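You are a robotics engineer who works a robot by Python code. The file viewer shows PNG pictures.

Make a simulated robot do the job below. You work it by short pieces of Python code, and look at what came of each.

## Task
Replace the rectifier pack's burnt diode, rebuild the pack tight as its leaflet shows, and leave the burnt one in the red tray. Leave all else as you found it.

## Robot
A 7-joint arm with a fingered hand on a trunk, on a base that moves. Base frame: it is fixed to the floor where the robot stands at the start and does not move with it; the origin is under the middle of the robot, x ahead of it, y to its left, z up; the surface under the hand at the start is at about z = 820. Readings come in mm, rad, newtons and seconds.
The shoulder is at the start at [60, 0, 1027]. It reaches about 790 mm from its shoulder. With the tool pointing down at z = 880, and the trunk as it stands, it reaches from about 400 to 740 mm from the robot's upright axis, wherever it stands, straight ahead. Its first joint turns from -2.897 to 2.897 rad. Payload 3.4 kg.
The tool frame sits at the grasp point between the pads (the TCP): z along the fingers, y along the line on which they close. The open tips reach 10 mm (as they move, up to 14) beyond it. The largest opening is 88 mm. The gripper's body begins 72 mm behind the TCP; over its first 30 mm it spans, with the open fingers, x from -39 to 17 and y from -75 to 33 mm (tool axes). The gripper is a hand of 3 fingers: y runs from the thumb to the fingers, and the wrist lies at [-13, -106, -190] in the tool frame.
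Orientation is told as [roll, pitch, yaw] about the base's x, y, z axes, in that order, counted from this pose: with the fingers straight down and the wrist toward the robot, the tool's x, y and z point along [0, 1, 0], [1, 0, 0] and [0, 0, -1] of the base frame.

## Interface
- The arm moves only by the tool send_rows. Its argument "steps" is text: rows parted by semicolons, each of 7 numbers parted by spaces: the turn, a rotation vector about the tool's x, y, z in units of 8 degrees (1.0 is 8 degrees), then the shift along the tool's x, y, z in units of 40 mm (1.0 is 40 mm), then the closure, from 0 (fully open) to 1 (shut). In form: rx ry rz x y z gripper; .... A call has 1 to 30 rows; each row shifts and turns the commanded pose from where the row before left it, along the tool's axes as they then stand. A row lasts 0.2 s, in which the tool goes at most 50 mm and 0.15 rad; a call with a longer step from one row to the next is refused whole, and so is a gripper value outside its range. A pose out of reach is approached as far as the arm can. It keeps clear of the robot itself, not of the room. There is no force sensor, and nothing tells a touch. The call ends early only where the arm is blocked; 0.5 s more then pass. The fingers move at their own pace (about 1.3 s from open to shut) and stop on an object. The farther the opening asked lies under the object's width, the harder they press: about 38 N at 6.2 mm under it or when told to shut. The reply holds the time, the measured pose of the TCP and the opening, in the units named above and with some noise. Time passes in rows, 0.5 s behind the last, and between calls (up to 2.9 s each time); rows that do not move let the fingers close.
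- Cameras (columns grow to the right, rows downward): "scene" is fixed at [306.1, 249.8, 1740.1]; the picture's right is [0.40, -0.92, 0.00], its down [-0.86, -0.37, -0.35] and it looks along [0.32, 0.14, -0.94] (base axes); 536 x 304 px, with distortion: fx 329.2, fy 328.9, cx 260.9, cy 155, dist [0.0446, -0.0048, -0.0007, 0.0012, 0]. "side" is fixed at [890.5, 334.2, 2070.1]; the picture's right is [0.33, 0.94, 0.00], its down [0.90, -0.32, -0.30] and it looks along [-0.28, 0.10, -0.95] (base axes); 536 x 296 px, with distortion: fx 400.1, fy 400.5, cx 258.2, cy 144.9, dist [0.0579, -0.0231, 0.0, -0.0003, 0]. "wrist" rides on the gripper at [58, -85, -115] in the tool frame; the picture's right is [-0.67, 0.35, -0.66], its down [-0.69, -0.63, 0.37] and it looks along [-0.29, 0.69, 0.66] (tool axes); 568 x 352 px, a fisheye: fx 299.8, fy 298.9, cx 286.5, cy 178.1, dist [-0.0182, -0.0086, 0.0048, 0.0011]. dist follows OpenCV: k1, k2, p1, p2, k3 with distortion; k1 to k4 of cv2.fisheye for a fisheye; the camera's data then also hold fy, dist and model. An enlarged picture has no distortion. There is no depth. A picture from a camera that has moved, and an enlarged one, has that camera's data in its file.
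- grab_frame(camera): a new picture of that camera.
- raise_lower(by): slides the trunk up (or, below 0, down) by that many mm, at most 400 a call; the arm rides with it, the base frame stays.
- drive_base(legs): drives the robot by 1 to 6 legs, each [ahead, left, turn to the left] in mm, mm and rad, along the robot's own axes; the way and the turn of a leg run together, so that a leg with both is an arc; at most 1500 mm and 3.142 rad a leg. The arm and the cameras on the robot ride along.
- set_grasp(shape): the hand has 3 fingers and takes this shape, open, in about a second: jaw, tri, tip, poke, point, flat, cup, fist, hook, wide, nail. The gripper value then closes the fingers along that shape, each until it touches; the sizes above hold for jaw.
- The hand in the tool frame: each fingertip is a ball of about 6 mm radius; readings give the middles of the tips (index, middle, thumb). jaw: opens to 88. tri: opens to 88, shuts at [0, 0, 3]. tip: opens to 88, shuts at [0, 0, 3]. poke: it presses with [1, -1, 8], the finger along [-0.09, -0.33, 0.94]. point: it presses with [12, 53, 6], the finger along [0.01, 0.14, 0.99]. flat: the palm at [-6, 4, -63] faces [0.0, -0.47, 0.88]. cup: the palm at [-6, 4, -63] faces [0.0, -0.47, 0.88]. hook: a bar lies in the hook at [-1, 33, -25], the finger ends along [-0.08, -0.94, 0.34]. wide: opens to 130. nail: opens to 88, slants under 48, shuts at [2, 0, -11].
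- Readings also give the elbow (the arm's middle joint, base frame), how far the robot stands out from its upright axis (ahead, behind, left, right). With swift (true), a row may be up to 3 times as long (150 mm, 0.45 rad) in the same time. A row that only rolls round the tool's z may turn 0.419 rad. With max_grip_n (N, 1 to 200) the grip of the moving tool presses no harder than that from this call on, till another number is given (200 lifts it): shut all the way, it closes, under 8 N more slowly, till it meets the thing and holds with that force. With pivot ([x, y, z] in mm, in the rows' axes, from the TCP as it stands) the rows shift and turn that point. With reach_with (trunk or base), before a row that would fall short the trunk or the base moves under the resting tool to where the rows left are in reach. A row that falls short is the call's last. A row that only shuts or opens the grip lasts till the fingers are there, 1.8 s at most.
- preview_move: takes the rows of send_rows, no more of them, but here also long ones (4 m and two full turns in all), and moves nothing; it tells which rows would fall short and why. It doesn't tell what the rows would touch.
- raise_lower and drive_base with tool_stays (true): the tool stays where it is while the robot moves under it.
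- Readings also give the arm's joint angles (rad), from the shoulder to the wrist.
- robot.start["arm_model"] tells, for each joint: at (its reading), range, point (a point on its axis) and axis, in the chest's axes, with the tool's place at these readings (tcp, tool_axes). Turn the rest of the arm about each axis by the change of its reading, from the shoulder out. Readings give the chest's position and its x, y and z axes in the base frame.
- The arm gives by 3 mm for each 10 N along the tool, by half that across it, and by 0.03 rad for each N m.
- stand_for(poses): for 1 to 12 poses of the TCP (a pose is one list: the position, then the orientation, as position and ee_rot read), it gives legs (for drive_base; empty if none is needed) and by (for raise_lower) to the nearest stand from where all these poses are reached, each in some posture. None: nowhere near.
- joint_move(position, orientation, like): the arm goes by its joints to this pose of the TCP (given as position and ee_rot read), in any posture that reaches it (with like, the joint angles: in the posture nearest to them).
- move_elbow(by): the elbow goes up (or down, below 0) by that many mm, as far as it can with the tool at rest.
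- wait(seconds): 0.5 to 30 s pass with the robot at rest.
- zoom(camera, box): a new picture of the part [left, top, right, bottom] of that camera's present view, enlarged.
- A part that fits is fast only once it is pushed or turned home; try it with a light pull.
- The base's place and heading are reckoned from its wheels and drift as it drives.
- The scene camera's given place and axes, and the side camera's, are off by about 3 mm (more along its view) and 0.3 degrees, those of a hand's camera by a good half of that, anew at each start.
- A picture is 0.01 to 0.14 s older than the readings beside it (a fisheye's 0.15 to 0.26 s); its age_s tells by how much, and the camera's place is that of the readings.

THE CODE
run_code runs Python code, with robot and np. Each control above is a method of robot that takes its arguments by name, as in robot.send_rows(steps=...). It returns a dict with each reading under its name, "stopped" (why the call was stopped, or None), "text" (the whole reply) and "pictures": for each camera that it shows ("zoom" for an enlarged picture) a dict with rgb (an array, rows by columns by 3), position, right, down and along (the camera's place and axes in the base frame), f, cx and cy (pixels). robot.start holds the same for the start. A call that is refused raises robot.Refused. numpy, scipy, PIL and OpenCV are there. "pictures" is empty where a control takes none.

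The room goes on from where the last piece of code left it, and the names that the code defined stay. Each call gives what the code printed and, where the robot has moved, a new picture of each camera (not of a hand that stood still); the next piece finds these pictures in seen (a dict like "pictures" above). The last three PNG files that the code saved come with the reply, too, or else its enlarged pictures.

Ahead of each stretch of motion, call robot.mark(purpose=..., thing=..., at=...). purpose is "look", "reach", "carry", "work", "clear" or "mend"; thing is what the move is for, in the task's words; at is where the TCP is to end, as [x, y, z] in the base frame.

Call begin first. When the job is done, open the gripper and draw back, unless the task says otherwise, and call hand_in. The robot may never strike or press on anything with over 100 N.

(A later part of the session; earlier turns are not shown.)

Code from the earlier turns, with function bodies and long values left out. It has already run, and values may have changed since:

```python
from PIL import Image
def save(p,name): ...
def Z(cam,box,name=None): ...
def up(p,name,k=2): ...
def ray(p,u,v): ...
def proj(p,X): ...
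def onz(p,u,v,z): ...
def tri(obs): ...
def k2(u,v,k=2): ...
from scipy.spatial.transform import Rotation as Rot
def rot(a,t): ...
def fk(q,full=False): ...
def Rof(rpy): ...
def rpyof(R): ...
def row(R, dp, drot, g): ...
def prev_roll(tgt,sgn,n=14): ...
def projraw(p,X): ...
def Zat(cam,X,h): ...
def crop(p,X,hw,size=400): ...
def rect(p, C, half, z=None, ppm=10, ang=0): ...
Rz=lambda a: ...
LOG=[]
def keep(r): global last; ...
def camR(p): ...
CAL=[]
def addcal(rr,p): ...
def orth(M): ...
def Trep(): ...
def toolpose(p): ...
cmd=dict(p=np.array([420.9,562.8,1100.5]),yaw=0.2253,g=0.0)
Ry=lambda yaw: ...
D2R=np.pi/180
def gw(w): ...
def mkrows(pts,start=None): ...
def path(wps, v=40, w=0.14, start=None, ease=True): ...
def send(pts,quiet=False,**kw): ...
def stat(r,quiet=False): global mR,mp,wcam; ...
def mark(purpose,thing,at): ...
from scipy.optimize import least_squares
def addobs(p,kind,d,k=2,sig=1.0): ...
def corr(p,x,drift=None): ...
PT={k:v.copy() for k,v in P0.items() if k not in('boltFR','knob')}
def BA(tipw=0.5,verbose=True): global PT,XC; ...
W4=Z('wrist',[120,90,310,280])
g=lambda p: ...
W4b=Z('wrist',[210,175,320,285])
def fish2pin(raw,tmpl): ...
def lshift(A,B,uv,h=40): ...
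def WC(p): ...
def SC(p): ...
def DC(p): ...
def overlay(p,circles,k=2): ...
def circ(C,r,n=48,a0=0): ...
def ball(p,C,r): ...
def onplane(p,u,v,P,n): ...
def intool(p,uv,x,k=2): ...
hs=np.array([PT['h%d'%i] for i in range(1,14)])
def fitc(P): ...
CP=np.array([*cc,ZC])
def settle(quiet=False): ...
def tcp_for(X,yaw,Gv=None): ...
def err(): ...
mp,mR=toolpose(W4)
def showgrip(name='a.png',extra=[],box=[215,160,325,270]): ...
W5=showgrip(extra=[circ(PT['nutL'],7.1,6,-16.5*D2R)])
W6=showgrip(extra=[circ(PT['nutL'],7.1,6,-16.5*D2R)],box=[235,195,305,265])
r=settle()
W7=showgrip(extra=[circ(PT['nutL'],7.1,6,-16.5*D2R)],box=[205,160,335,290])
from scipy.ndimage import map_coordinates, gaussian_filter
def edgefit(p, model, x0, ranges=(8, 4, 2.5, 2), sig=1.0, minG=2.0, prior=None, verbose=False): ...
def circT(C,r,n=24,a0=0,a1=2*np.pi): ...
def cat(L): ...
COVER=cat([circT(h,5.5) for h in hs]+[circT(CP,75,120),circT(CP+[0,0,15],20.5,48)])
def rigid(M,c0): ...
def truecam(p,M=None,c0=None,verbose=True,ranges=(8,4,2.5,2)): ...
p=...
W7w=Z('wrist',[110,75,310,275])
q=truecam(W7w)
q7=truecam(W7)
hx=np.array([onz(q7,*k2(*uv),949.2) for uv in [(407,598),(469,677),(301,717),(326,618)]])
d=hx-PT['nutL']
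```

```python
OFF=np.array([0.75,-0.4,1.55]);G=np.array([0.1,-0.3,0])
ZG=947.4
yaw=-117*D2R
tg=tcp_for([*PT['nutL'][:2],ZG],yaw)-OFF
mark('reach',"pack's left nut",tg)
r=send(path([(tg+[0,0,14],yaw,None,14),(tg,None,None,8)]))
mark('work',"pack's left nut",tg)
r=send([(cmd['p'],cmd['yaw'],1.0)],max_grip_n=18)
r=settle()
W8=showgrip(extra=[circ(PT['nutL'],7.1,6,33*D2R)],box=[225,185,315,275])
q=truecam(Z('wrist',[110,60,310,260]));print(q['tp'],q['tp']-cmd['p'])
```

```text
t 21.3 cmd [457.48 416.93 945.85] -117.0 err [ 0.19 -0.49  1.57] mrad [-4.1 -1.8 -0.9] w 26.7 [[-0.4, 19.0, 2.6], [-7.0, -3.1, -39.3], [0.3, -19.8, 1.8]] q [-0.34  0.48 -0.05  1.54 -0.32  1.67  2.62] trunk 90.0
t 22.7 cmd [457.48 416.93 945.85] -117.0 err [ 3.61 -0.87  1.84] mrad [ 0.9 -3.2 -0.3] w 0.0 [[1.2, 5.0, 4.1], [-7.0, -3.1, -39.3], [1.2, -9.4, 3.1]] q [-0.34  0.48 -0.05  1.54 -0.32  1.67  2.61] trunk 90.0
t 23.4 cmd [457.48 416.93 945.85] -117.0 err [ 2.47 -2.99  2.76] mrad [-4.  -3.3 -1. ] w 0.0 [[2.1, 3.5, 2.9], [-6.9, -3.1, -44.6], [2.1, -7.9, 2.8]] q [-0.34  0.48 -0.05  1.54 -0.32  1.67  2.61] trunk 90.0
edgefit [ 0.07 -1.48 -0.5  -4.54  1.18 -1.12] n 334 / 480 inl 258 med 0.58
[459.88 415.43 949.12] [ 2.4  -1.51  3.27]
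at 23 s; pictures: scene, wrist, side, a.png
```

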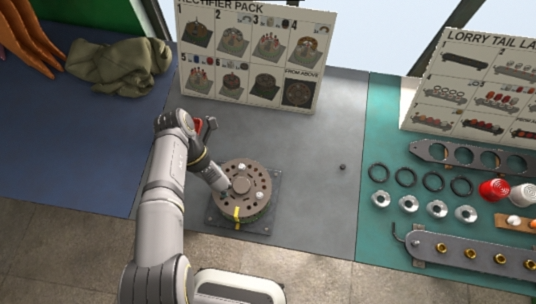

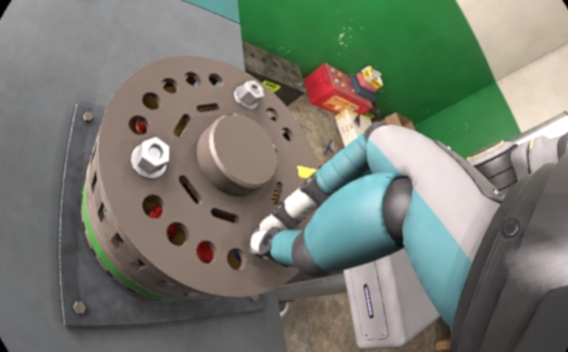

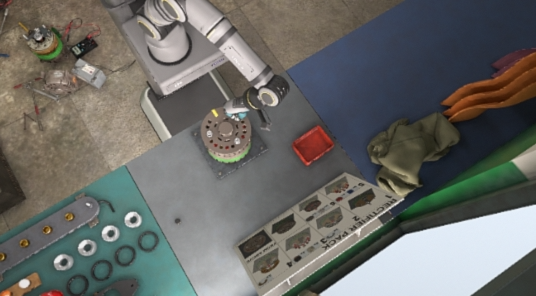

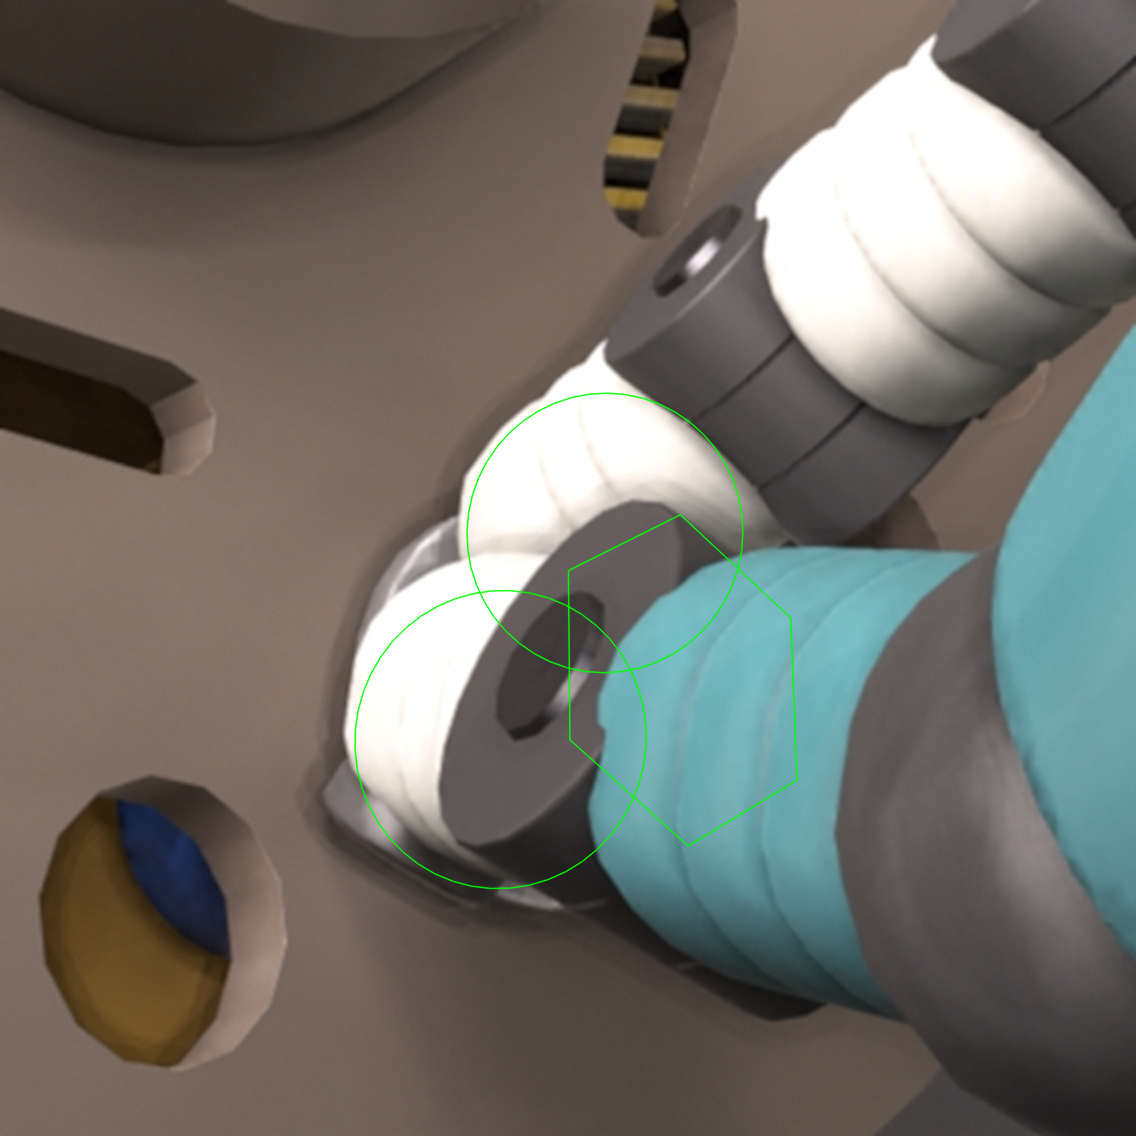

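```python
pS=Zat('side',PT['nutL'],12);pC=Zat('scene',PT['nutL'],12)
tp,tR=q['tp'],q['tR']
tips=[tp+tR@np.array(t) for t in (last['fingertips'][0],last['fingertips'][2])]
print(tips)
for pp,nm in((DC(pS),'a.png'),(SC(pC),'b.png')):
    Image.fromarray(overlay(pp,[ball(pp,t,6) for t in tips]+[circ(PT['nutL'],7.1,6,33*D2R),circ(PT['nutL']-[0,0,10],9)]+[circ(h,5.5) for h in hs])).save(nm)
```

```text
[array([460.18, 411.36, 946.22]), array([465.35, 421.51, 946.35])]
at 23 s; pictures: a.png, b.png
```

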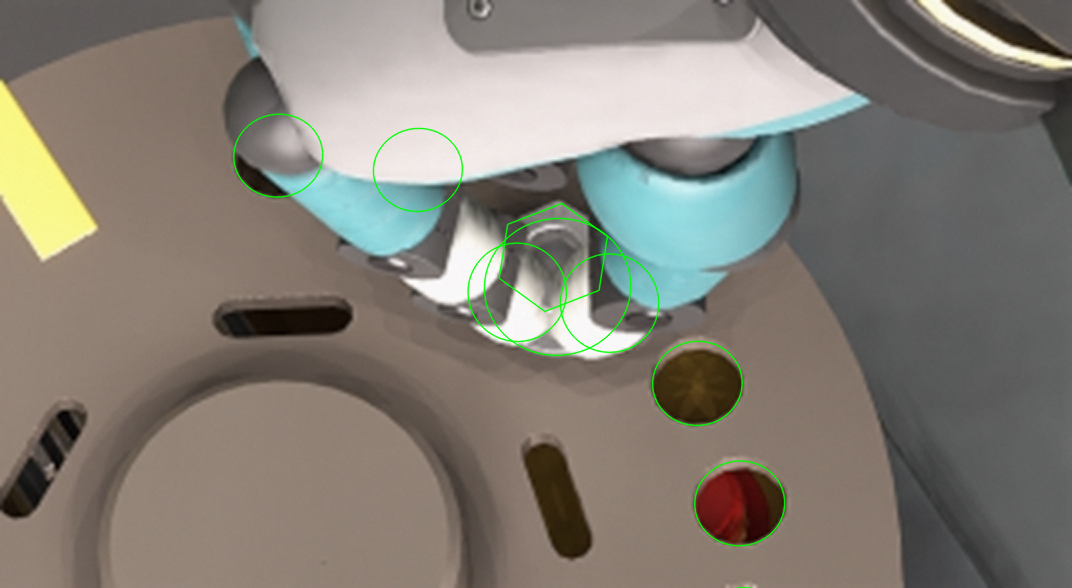

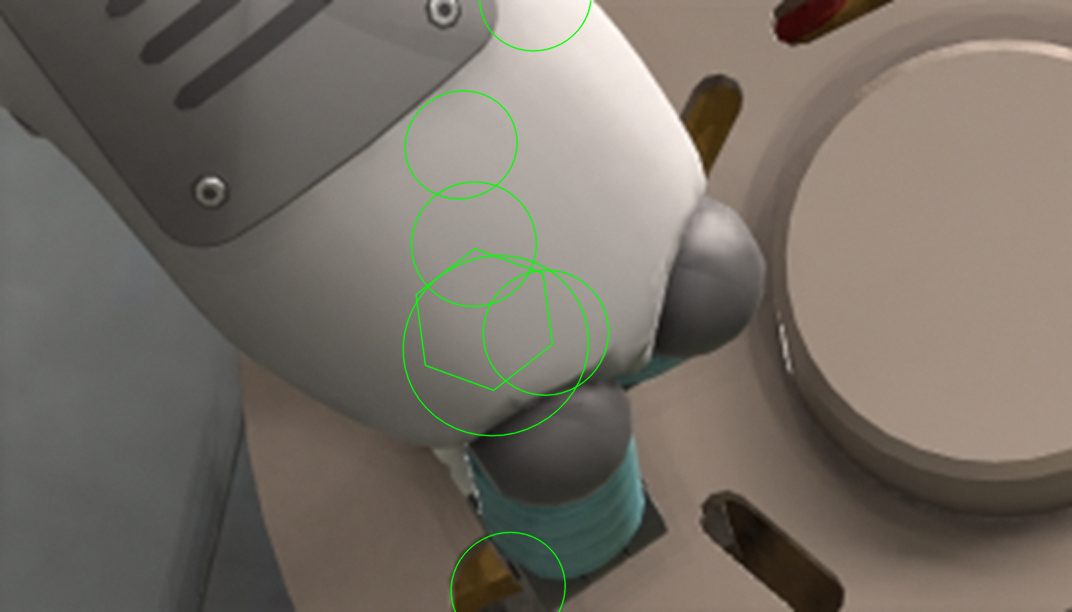

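```python
mark('mend',"pack's left nut",cmd['p'])
r=send([(cmd['p'],cmd['yaw'],gw(22))])
r=settle()
W9=showgrip('a.png',extra=[circ(PT['nutL'],7.1,6,33*D2R)],box=[225,185,315,275])
q=truecam(Z('wrist',[110,60,310,260]));print(q['tp'],q['tp']-cmd['p'],q['tR'].T@(PT['nutL']-q['tp']))
```

```text
t 25.0 cmd [457.48 416.93 945.85] -117.0 err [ 1.84 -0.72  1.22] mrad [-1.1 -1.4  1.2] w 20.6 [[0.2, 16.3, 2.6], [-7.1, -2.8, -38.7], [0.2, -17.3, 3.3]] q [-0.34  0.48 -0.05  1.54 -0.32  1.67  2.61] trunk 90.0
t 25.5 cmd [457.48 416.93 945.85] -117.0 err [ 1.64 -0.74  1.23] mrad [-1.7 -0.9  0.9] w 22.8 [[0.2, 16.3, 2.6], [-7.1, -2.8, -38.7], [0.3, -18.1, 2.9]] q [-0.34  0.48 -0.05  1.54 -0.32  1.67  2.61] trunk 90.0
edgefit [ 0.75 -1.7  -1.94 -5.11  2.67 -2.06] n 355 / 480 inl 274 med 0.51
[458.36 417.89 949.03] [0.88 0.95 3.18] [ 0.6   0.96 -0.13]
at 25 s; pictures: scene, wrist, side, a.png
```

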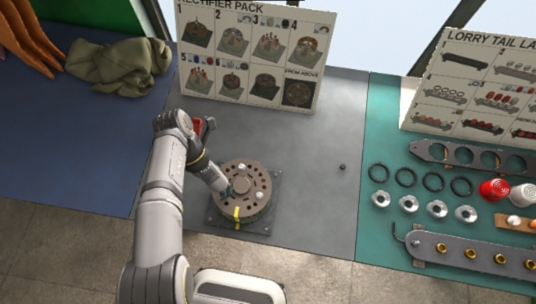

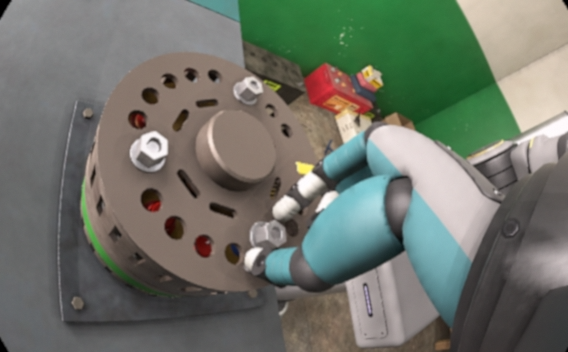

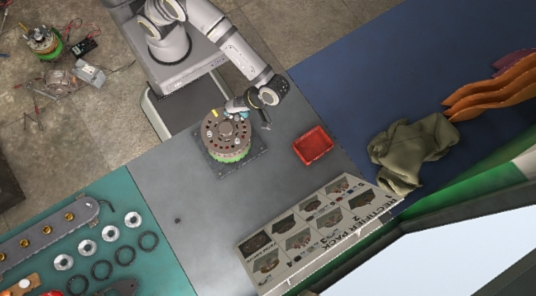

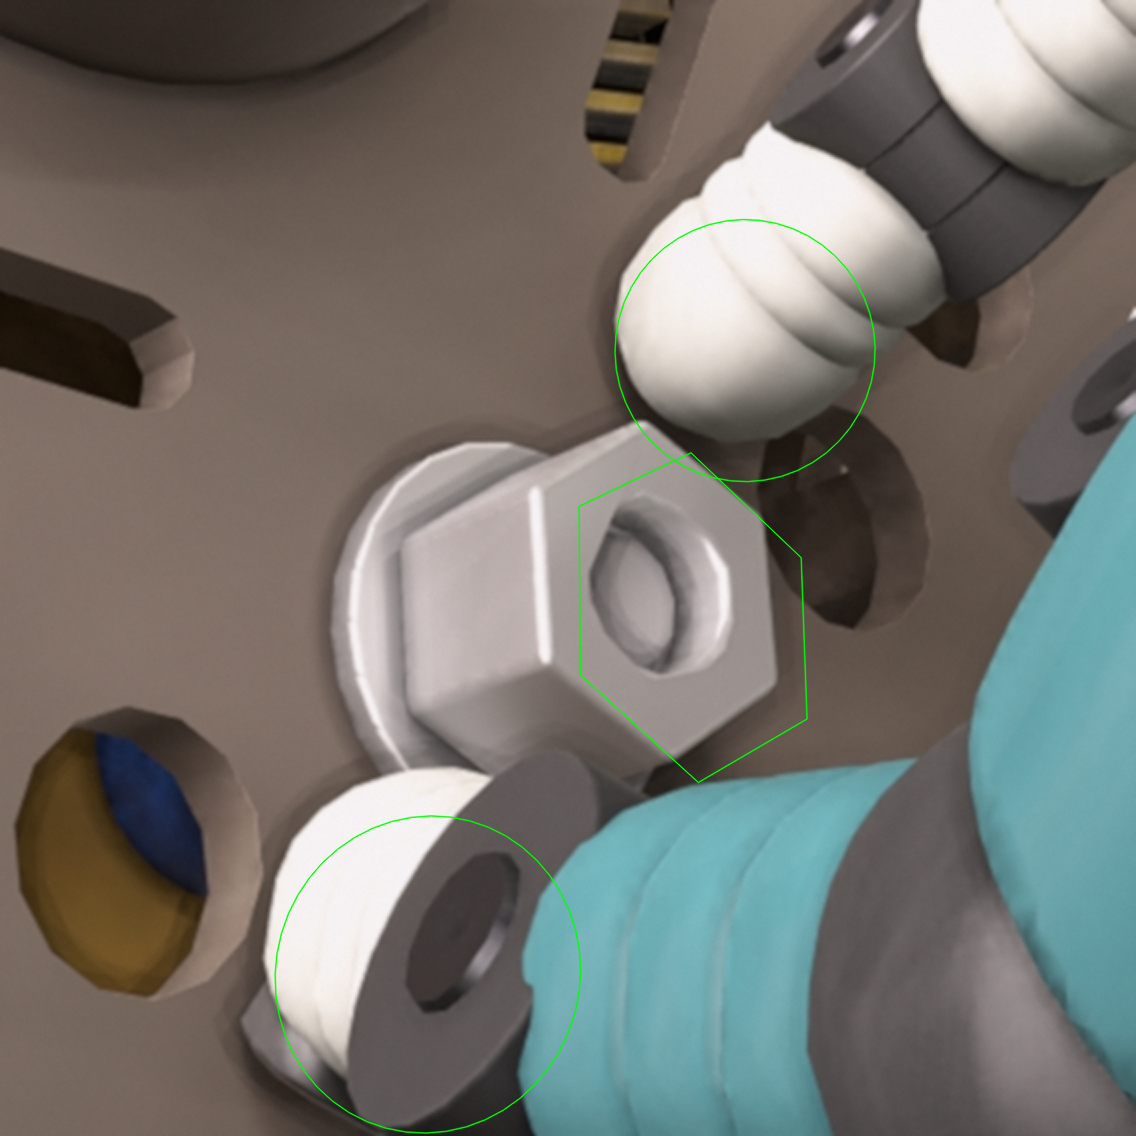

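```python
ttc,Rtc=Trep();print(ttc,len(CAL));print(Rtc.T)
print(np.array([R.T@(pc-p) for p,R,pc,Rc in CAL]).std(0))
tc0=np.array([57.01,-84.47,-116.09])+Rtc@XC[:3];Rc0=Rtc@Rot.from_rotvec(XC[3:6]/1000).as_matrix();print(tc0)
TCAM=[tc0.copy(),Rc0.copy()]
def camtool(p):
    q=dict(p);q['position']=TCAM[0];q['right'],q['down'],q['along']=TCAM[1].T;return q
def camat(p,tp,tR):
    q=dict(p);q['position']=tp+tR@TCAM[0];q['right'],q['down'],q['along']=(tR@TCAM[1]).T;q['tp']=np.array(tp);q['tR']=tR;return q
def truecam(p,M=None,verbose=True,ranges=(8,4,2.5,2),tp=None,tR=None):
    if tp is None: tp,tR=toolpose(p)
    q=camat(p,tp,tR);M=COVER if M is None else M
    x,n=edgefit(q,rigid(M,tp),np.zeros(6),prior=np.array([2,2,2,5,5,5.]),verbose=verbose,ranges=ranges)
    R=Rot.from_rotvec(x[3:6]/1000).as_matrix()
    return camat(p,tp-R.T@x[:3],R.T@tR)
ims=[]
for p,t in((W4b,[[6.8,19.0,2.8],[-7.5,18.7,2.9],[-0.1,-18.1,1.8]]),(W5,[[7.4,17.0,3.3],[-6.7,16.6,4.1],[-0.4,-18.2,3.0]]),(W7,[[-0.4,19.0,2.6],[0.3,-19.8,1.8]]),(W9,[[0.2,16.3,2.6],[0.3,-18.1,2.9]])):
    q=camtool(p);ims.append(overlay(q,[ball(q,np.array(x),6) for x in t],k=1))
Image.fromarray(np.vstack([np.hstack(ims[:2]),np.hstack(ims[2:])])).save('a.png')
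W9w=Z('wrist',[110,60,310,260])
for p,c in((W4,[458.5,415.5,980]),(W7w,[457.87,418.18,975]),(W9w,cmd['p'])):
    q=truecam(p);print(q['tp']-c,q['tp']-toolpose(p)[0],rpyof(q['tR'])*1000,q['tR'].T@(PT['nutL']-q['tp']))
```

```text
[  58.09  -83.84 -115.52] 25
[[-0.67  0.35 -0.66]
 [-0.69 -0.63  0.37]
 [-0.29  0.69  0.66]]
[0.91 0.88 0.61]
[  58.75  -85.27 -114.74]
edgefit [-0.82  0.77  0.27 -0.92 -1.06 -0.4 ] n 381 / 480 inl 338 med 0.49
[ 1.11 -0.58  1.48] [ 0.82 -0.77 -0.27] [    1.85    -4.91 -1859.47] [-1.69 -1.59 32.32]
edgefit [-0.99 -0.29 -0.31 -2.8   1.04 -1.06] n 403 / 480 inl 345 med 0.46
[ 1.37 -0.55  0.98] [0.99 0.29 0.31] [   -0.8      2.63 -1858.09] [-0.48  1.13 26.82]
edgefit [ 0.06 -0.69 -1.44 -5.56  2.54 -1.82] n 357 / 480 inl 276 med 0.52
[ 1.57 -0.06  2.68] [-0.07  0.68  1.45] [    1.32     4.95 -2039.34] [-0.48  0.38 -0.63]
at 25 s; pictures: a.png
```

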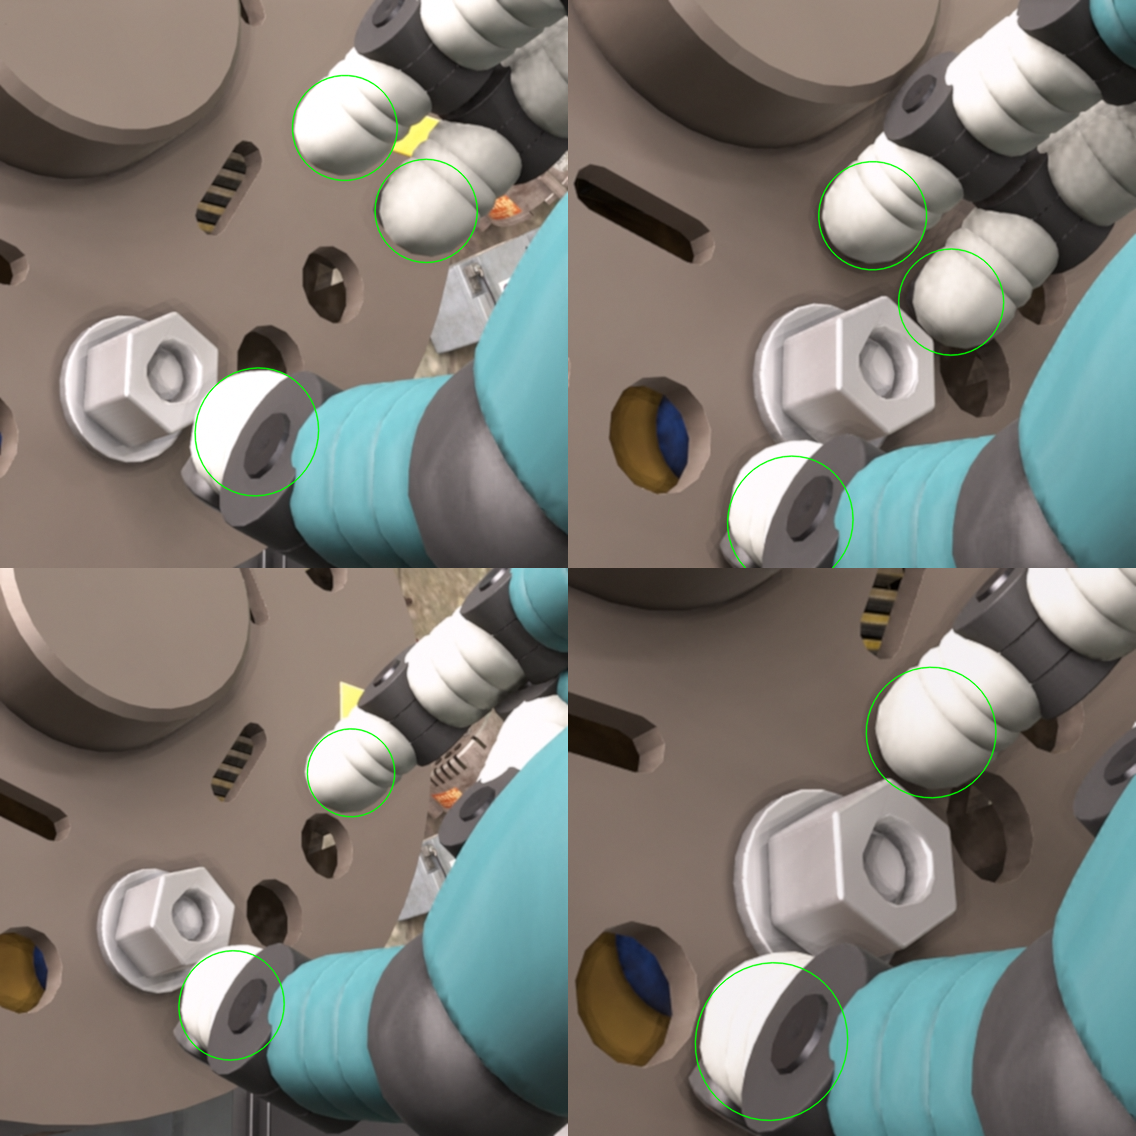

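```python
def look(M=None,box=[110,60,310,260],verbose=False):
    global q
    pw=Z('wrist',box);q=truecam(pw,M,verbose=verbose);q['pw']=pw
    print('true-cmd',q['tp']-cmd['p'],'mrad',np.round(Rot.from_matrix(q['tR']@Ry(cmd['yaw']).T).as_rotvec()*1000,1));return q
def showgrip(name='a.png',extra=[],box=[225,185,315,275],tq=None):
    p=Z('wrist',box);tq=tq or q;qq=camat(p,tq['tp'],tq['tR'])
    t=last['fingertips'];t=[t[0],t[2]] if last['shape'] in('tip','nail') else t
    Image.fromarray(overlay(qq,[ball(qq,qq['tp']+qq['tR']@np.array(x),6) for x in t]+extra)).save(name);return qq
mark('work',"pack's left nut",cmd['p']-[0,0,1])
r=send([(cmd['p']-[0,0,1],cmd['yaw'],gw(22))],quiet=True)
r=send([(cmd['p'],cmd['yaw'],gw(9))])
r=settle()
look();print(q['tR'].T@(PT['nutL']-q['tp']))
W10=showgrip(extra=[circ(PT['nutL'],7.1,6,35*D2R)])
```

```text
t 26.7 cmd [457.48 416.93 944.85] -117.0 err [0.46 0.52 2.26] mrad [ 0.1 -3.5  1.6] w 14.4 [[0.8, 7.8, 1.3], [-6.3, -3.6, -41.8], [1.4, -8.6, 0.9]] q [-0.34  0.48 -0.05  1.54 -0.32  1.67  2.62] trunk 90.0
t 27.2 cmd [457.48 416.93 944.85] -117.0 err [0.75 0.12 2.46] mrad [-1.8 -3.4  1.6] w 10.1 [[0.5, 6.3, 0.8], [-6.8, -2.8, -45.4], [0.9, -7.3, 1.2]] q [-0.34  0.48 -0.05  1.54 -0.32  1.67  2.62] trunk 90.0
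true-cmd [ 0.78 -0.48  2.15] mrad [ 2.8 -4.9 14.3]
[ 0.05 -0.37 -2.15]
at 27 s; pictures: scene, wrist, side, a.png
```

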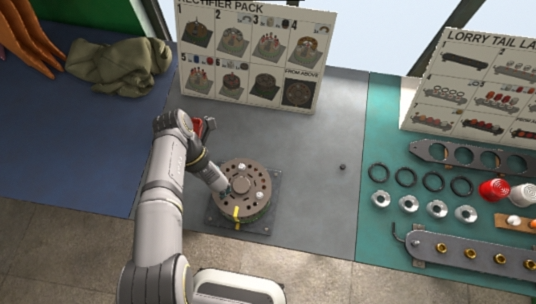

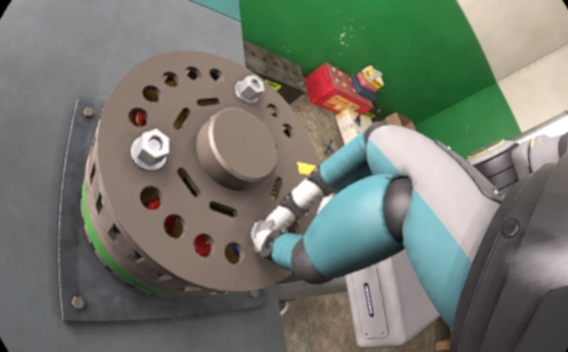

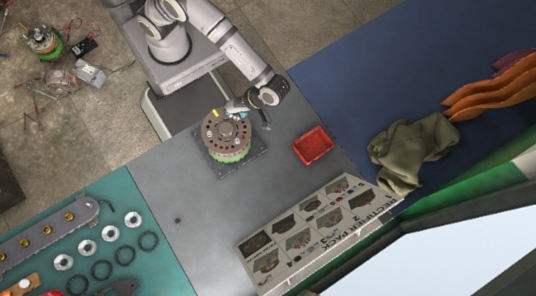

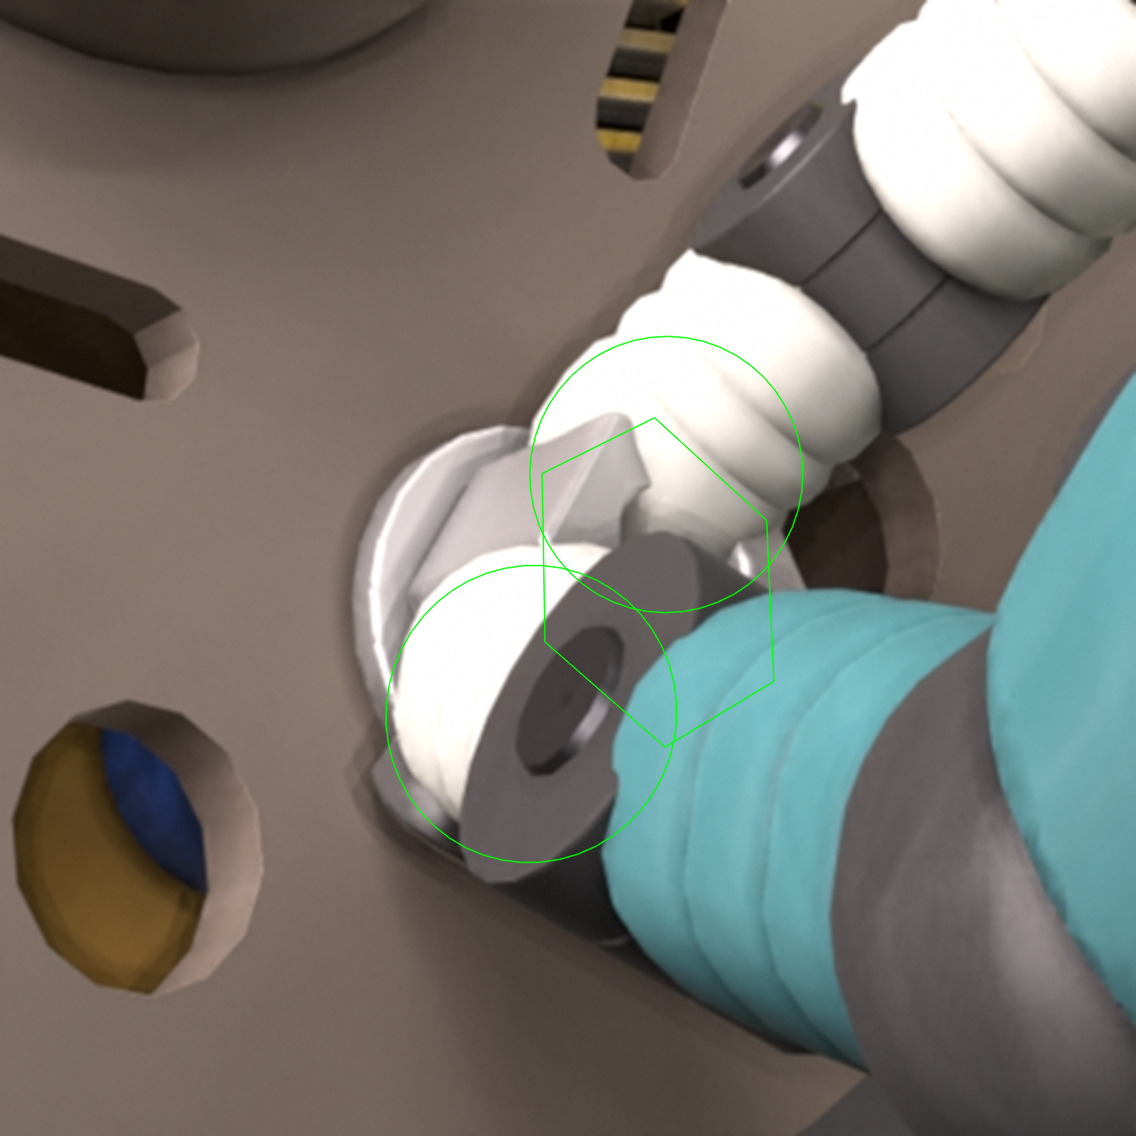

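```python
r=send([(cmd['p'],cmd['yaw'],gw(9))],max_grip_n=7)
r=settle()
look(verbose=True);print(q['tR'].T@(PT['nutL']-q['tp']))
W11=showgrip(extra=[circ(PT['nutL'],7.1,6,35*D2R)])
Image.fromarray(overlay(q,[circ(h,5.5) for h in hs]+[circ(CP,75,200),circ(CP+[0,0,15],20.5)])).save('b.png')
```

```text
t 28.1 cmd [457.48 416.93 944.85] -117.0 err [ 0.47 -0.4   3.64] mrad [-1.3 -3.1  1.6] w 7.1 [[1.1, 8.8, 3.4], [-6.6, -2.1, -46.9], [-0.1, -9.7, 1.8]] q [-0.34  0.48 -0.05  1.54 -0.32  1.67  2.62] trunk 90.0
t 28.7 cmd [457.48 416.93 944.85] -117.0 err [ 0.61 -0.11  3.48] mrad [-2.1 -2.7  1.8] w 9.6 [[1.0, 7.6, 1.9], [-6.9, -2.7, -42.2], [-0.1, -9.1, 2.4]] q [-0.34  0.48 -0.05  1.54 -0.32  1.67  2.62] trunk 90.0
edgefit [  0.03   0.62  -0.06  -3.15   1.06 -14.23] n 342 / 480 inl 255 med 0.54
true-cmd [ 0.38 -0.89  3.6 ] mrad [ 2.3 -4.6 16. ]
[ 0.22 -0.9  -0.7 ]
at 29 s; pictures: scene, wrist, side, a.png, b.png
```

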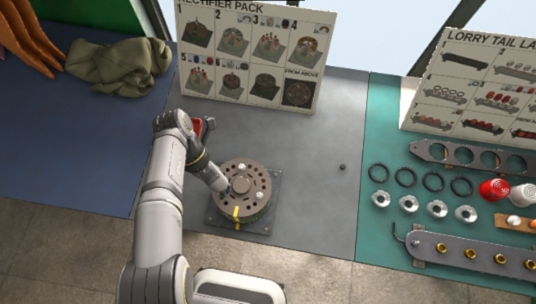

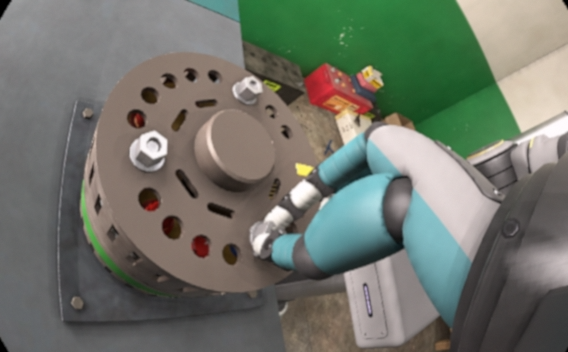

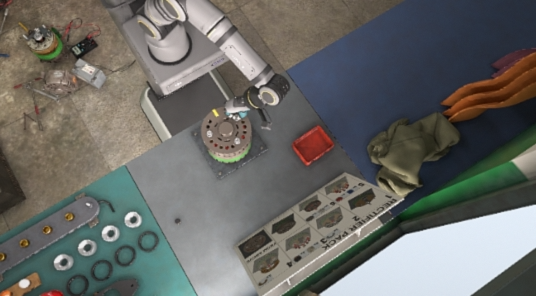

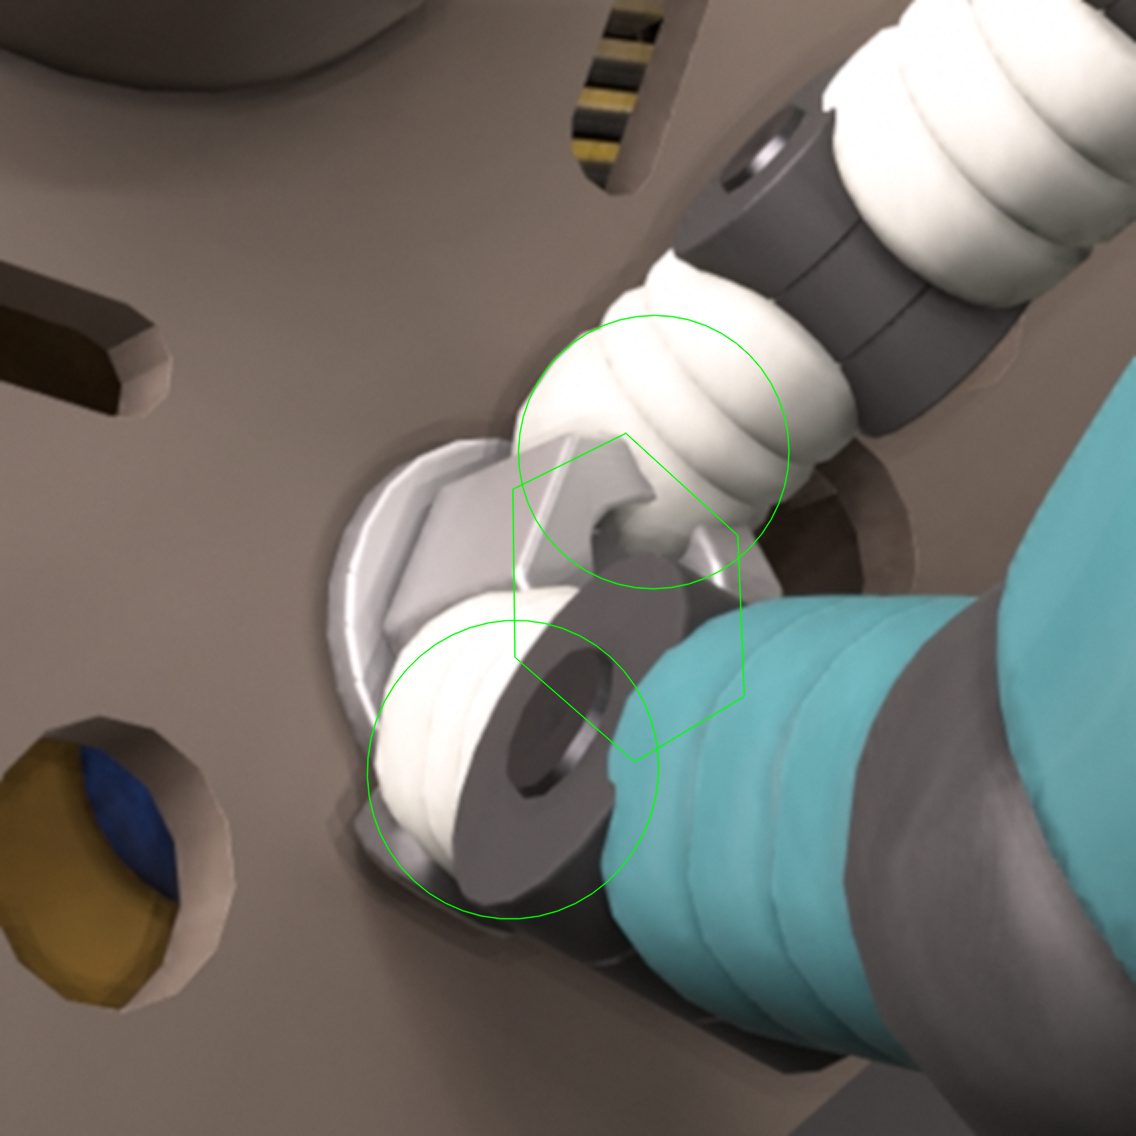

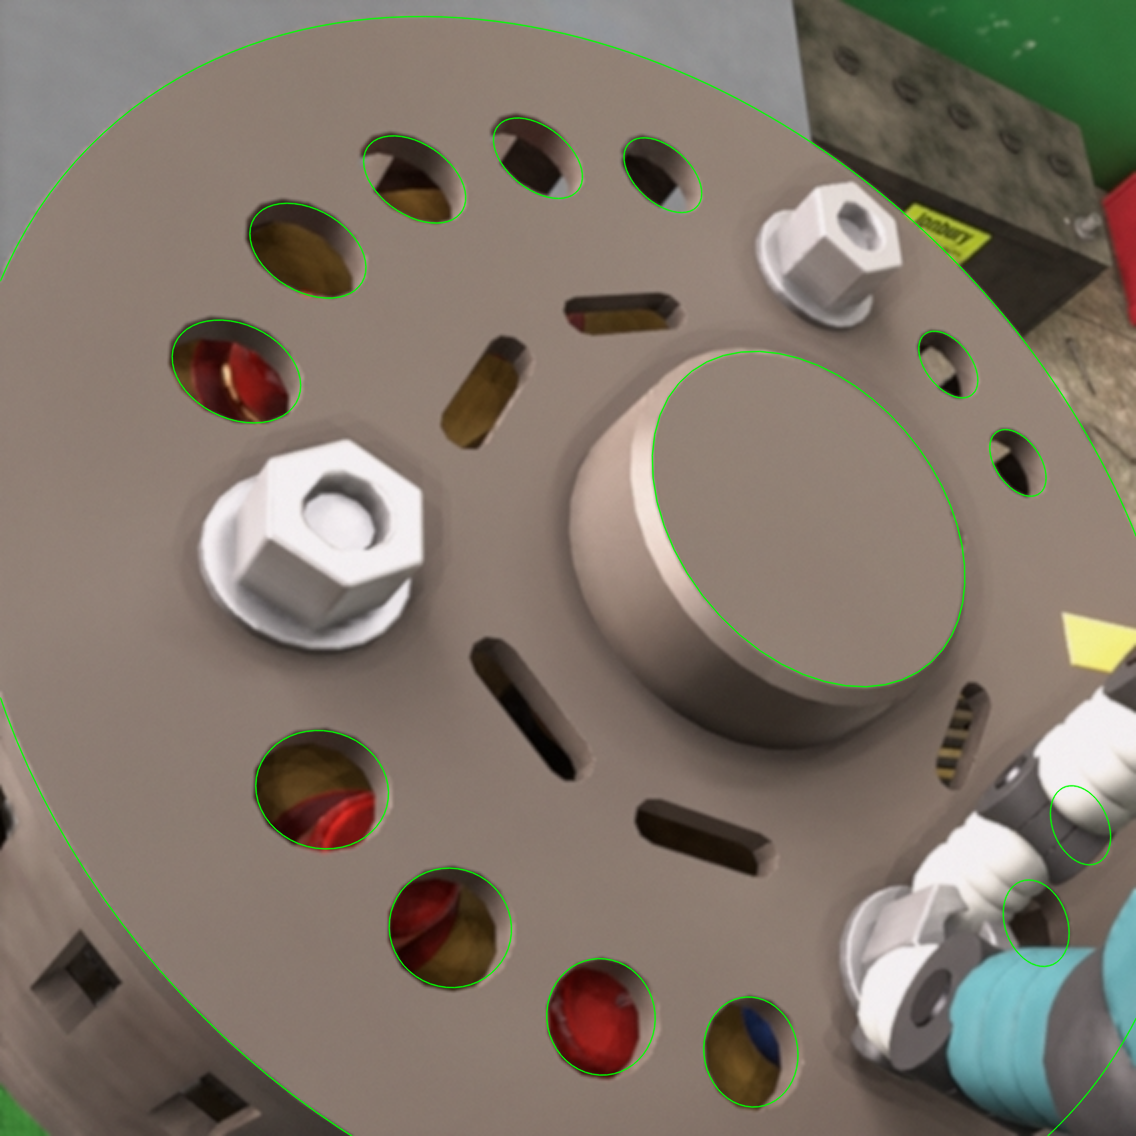

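```python
def rollpts(X,z0,z1,yaw0,yaw1,g,w=0.2):
    L=abs(yaw1-yaw0)/w;n=int(np.ceil(L+1-1e-6));st=np.ones(n);st[0]=st[-1]=0.5;s=np.cumsum(st)/st.sum()
    return [(tcp_for([X[0],X[1],z0+(z1-z0)*t],yaw0+(yaw1-yaw0)*t)-OFF,yaw0+(yaw1-yaw0)*t,g) for t in s]
z0=cmd['p'][2]+OFF[2]
r=send(rollpts(PT['nutL'],z0+1.0,z0+1.7,cmd['yaw'],-72*D2R,gw(9),w=0.19))
r=settle()
look(verbose=True);print(q['tR'].T@(PT['nutL']-q['tp']))
W12=showgrip(extra=[circ(PT['nutL'],7.1,6,35*D2R)])
```

```text
t 31.4 cmd [457.71 416.84 946.55] -72.0 err [0.15 1.32 1.26] mrad [-1.6 -0.9 -3. ] w 3.3 [[1.3, 8.8, 3.4], [-6.9, -3.1, -41.2], [-0.2, -9.6, 2.8]] q [-0.38  0.23  0.02  1.89 -0.64  1.31  2.15] trunk 90.0
t 32.0 cmd [457.71 416.84 946.55] -72.0 err [0.21 1.2  1.37] mrad [-1.7 -0.9 -3.3] w 2.9 [[1.3, 8.8, 3.4], [-6.9, -3.1, -41.2], [-0.9, -9.4, 3.4]] q [-0.38  0.23  0.02  1.89 -0.64  1.31  2.15] trunk 90.0
edgefit [ 0.66  1.54 -1.11 -0.67 -2.49 -9.47] n 295 / 480 inl 236 med 0.47
true-cmd [-0.44 -0.35  2.48] mrad [-1.   1.6  6.2]
[ 1.21  0.12 -0.12]
at 32 s; pictures: scene, wrist, side, a.png
```

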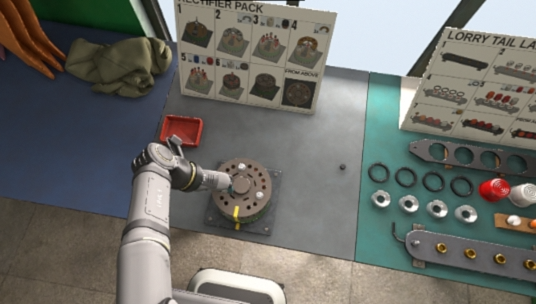

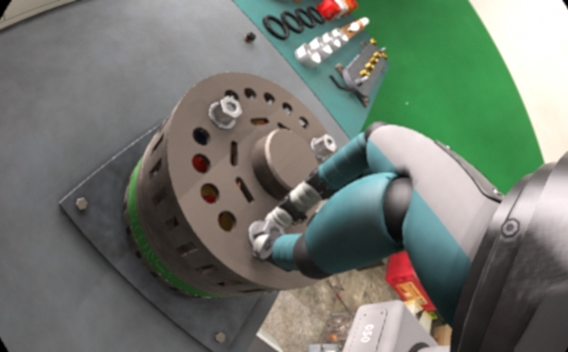

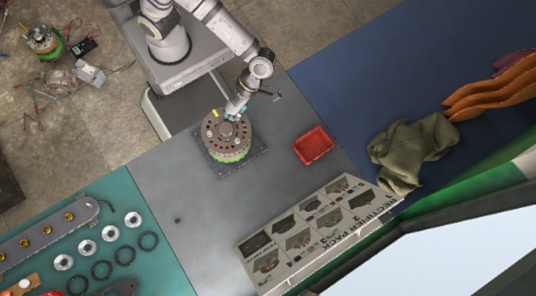

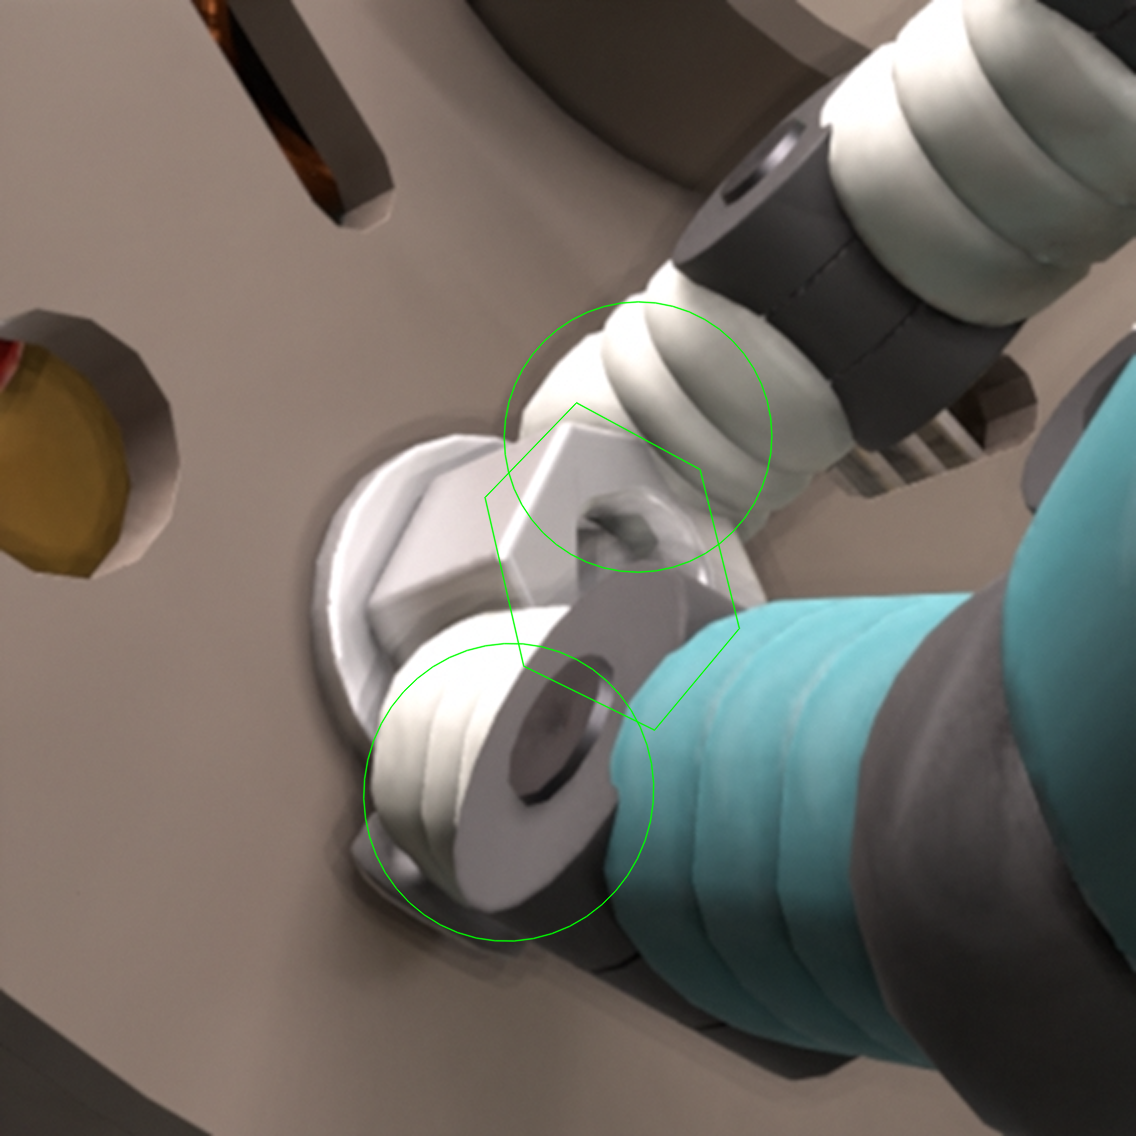

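```python
VIEWS=[]
def rec(tag): VIEWS.append(dict(tag=tag,cmd=dict(cmd),q=q,rd=LOG[-1]))
rec('L1a')
z0=cmd['p'][2]+OFF[2]
pts_=rollpts(PT['nutL'],z0,z0+1.5,cmd['yaw'],138*D2R,gw(9),w=0.2)
mark('work',"pack's left nut",pts_[-1][0])
r=send(pts_)
r=settle()
look(box=[130,90,400,350],verbose=True);print(q['tR'].T@(PT['nutL']-q['tp']));rec('L1b')
W13=showgrip(extra=[circ(PT['nutL'],7.1,6,35*D2R),circ(PT['nutL']-[0,0,11.4],9)])
Image.fromarray(overlay(q,[circ(h,5.5) for h in hs]+[circ(CP,75,200),circ(CP+[0,0,15],20.5)])).save('b.png')
```

```text
t 36.5 cmd [457.55 417.43 948.05] 138.0 err [ 0.81 -2.99  1.54] mrad [ 1.9  1.  -2.8] w 2.2 [[1.0, 9.3, 4.2], [-6.9, -3.1, -41.2], [1.9, -8.8, 2.7]] q [-2.22 -0.84 -1.9   1.57 -0.18  1.49 -1.86] trunk 90.0
t 37.0 cmd [457.55 417.43 948.05] 138.0 err [ 1.07 -2.65  1.39] mrad [ 1.4  1.1 -4.8] w 2.2 [[1.0, 9.3, 4.2], [-6.9, -3.1, -41.2], [1.9, -8.8, 2.7]] q [-2.22 -0.85 -1.9   1.57 -0.18  1.49 -1.86] trunk 90.0
edgefit [  0.71   1.51  -0.2    3.2    2.17 -13.19] n 221 / 480 inl 197 med 0.28
true-cmd [ 0.38 -4.16  1.59] mrad [-1.8 -1.   8.4]
[-2.96  1.92  0.48]
at 37 s; pictures: scene, wrist, side, a.png, b.png
```

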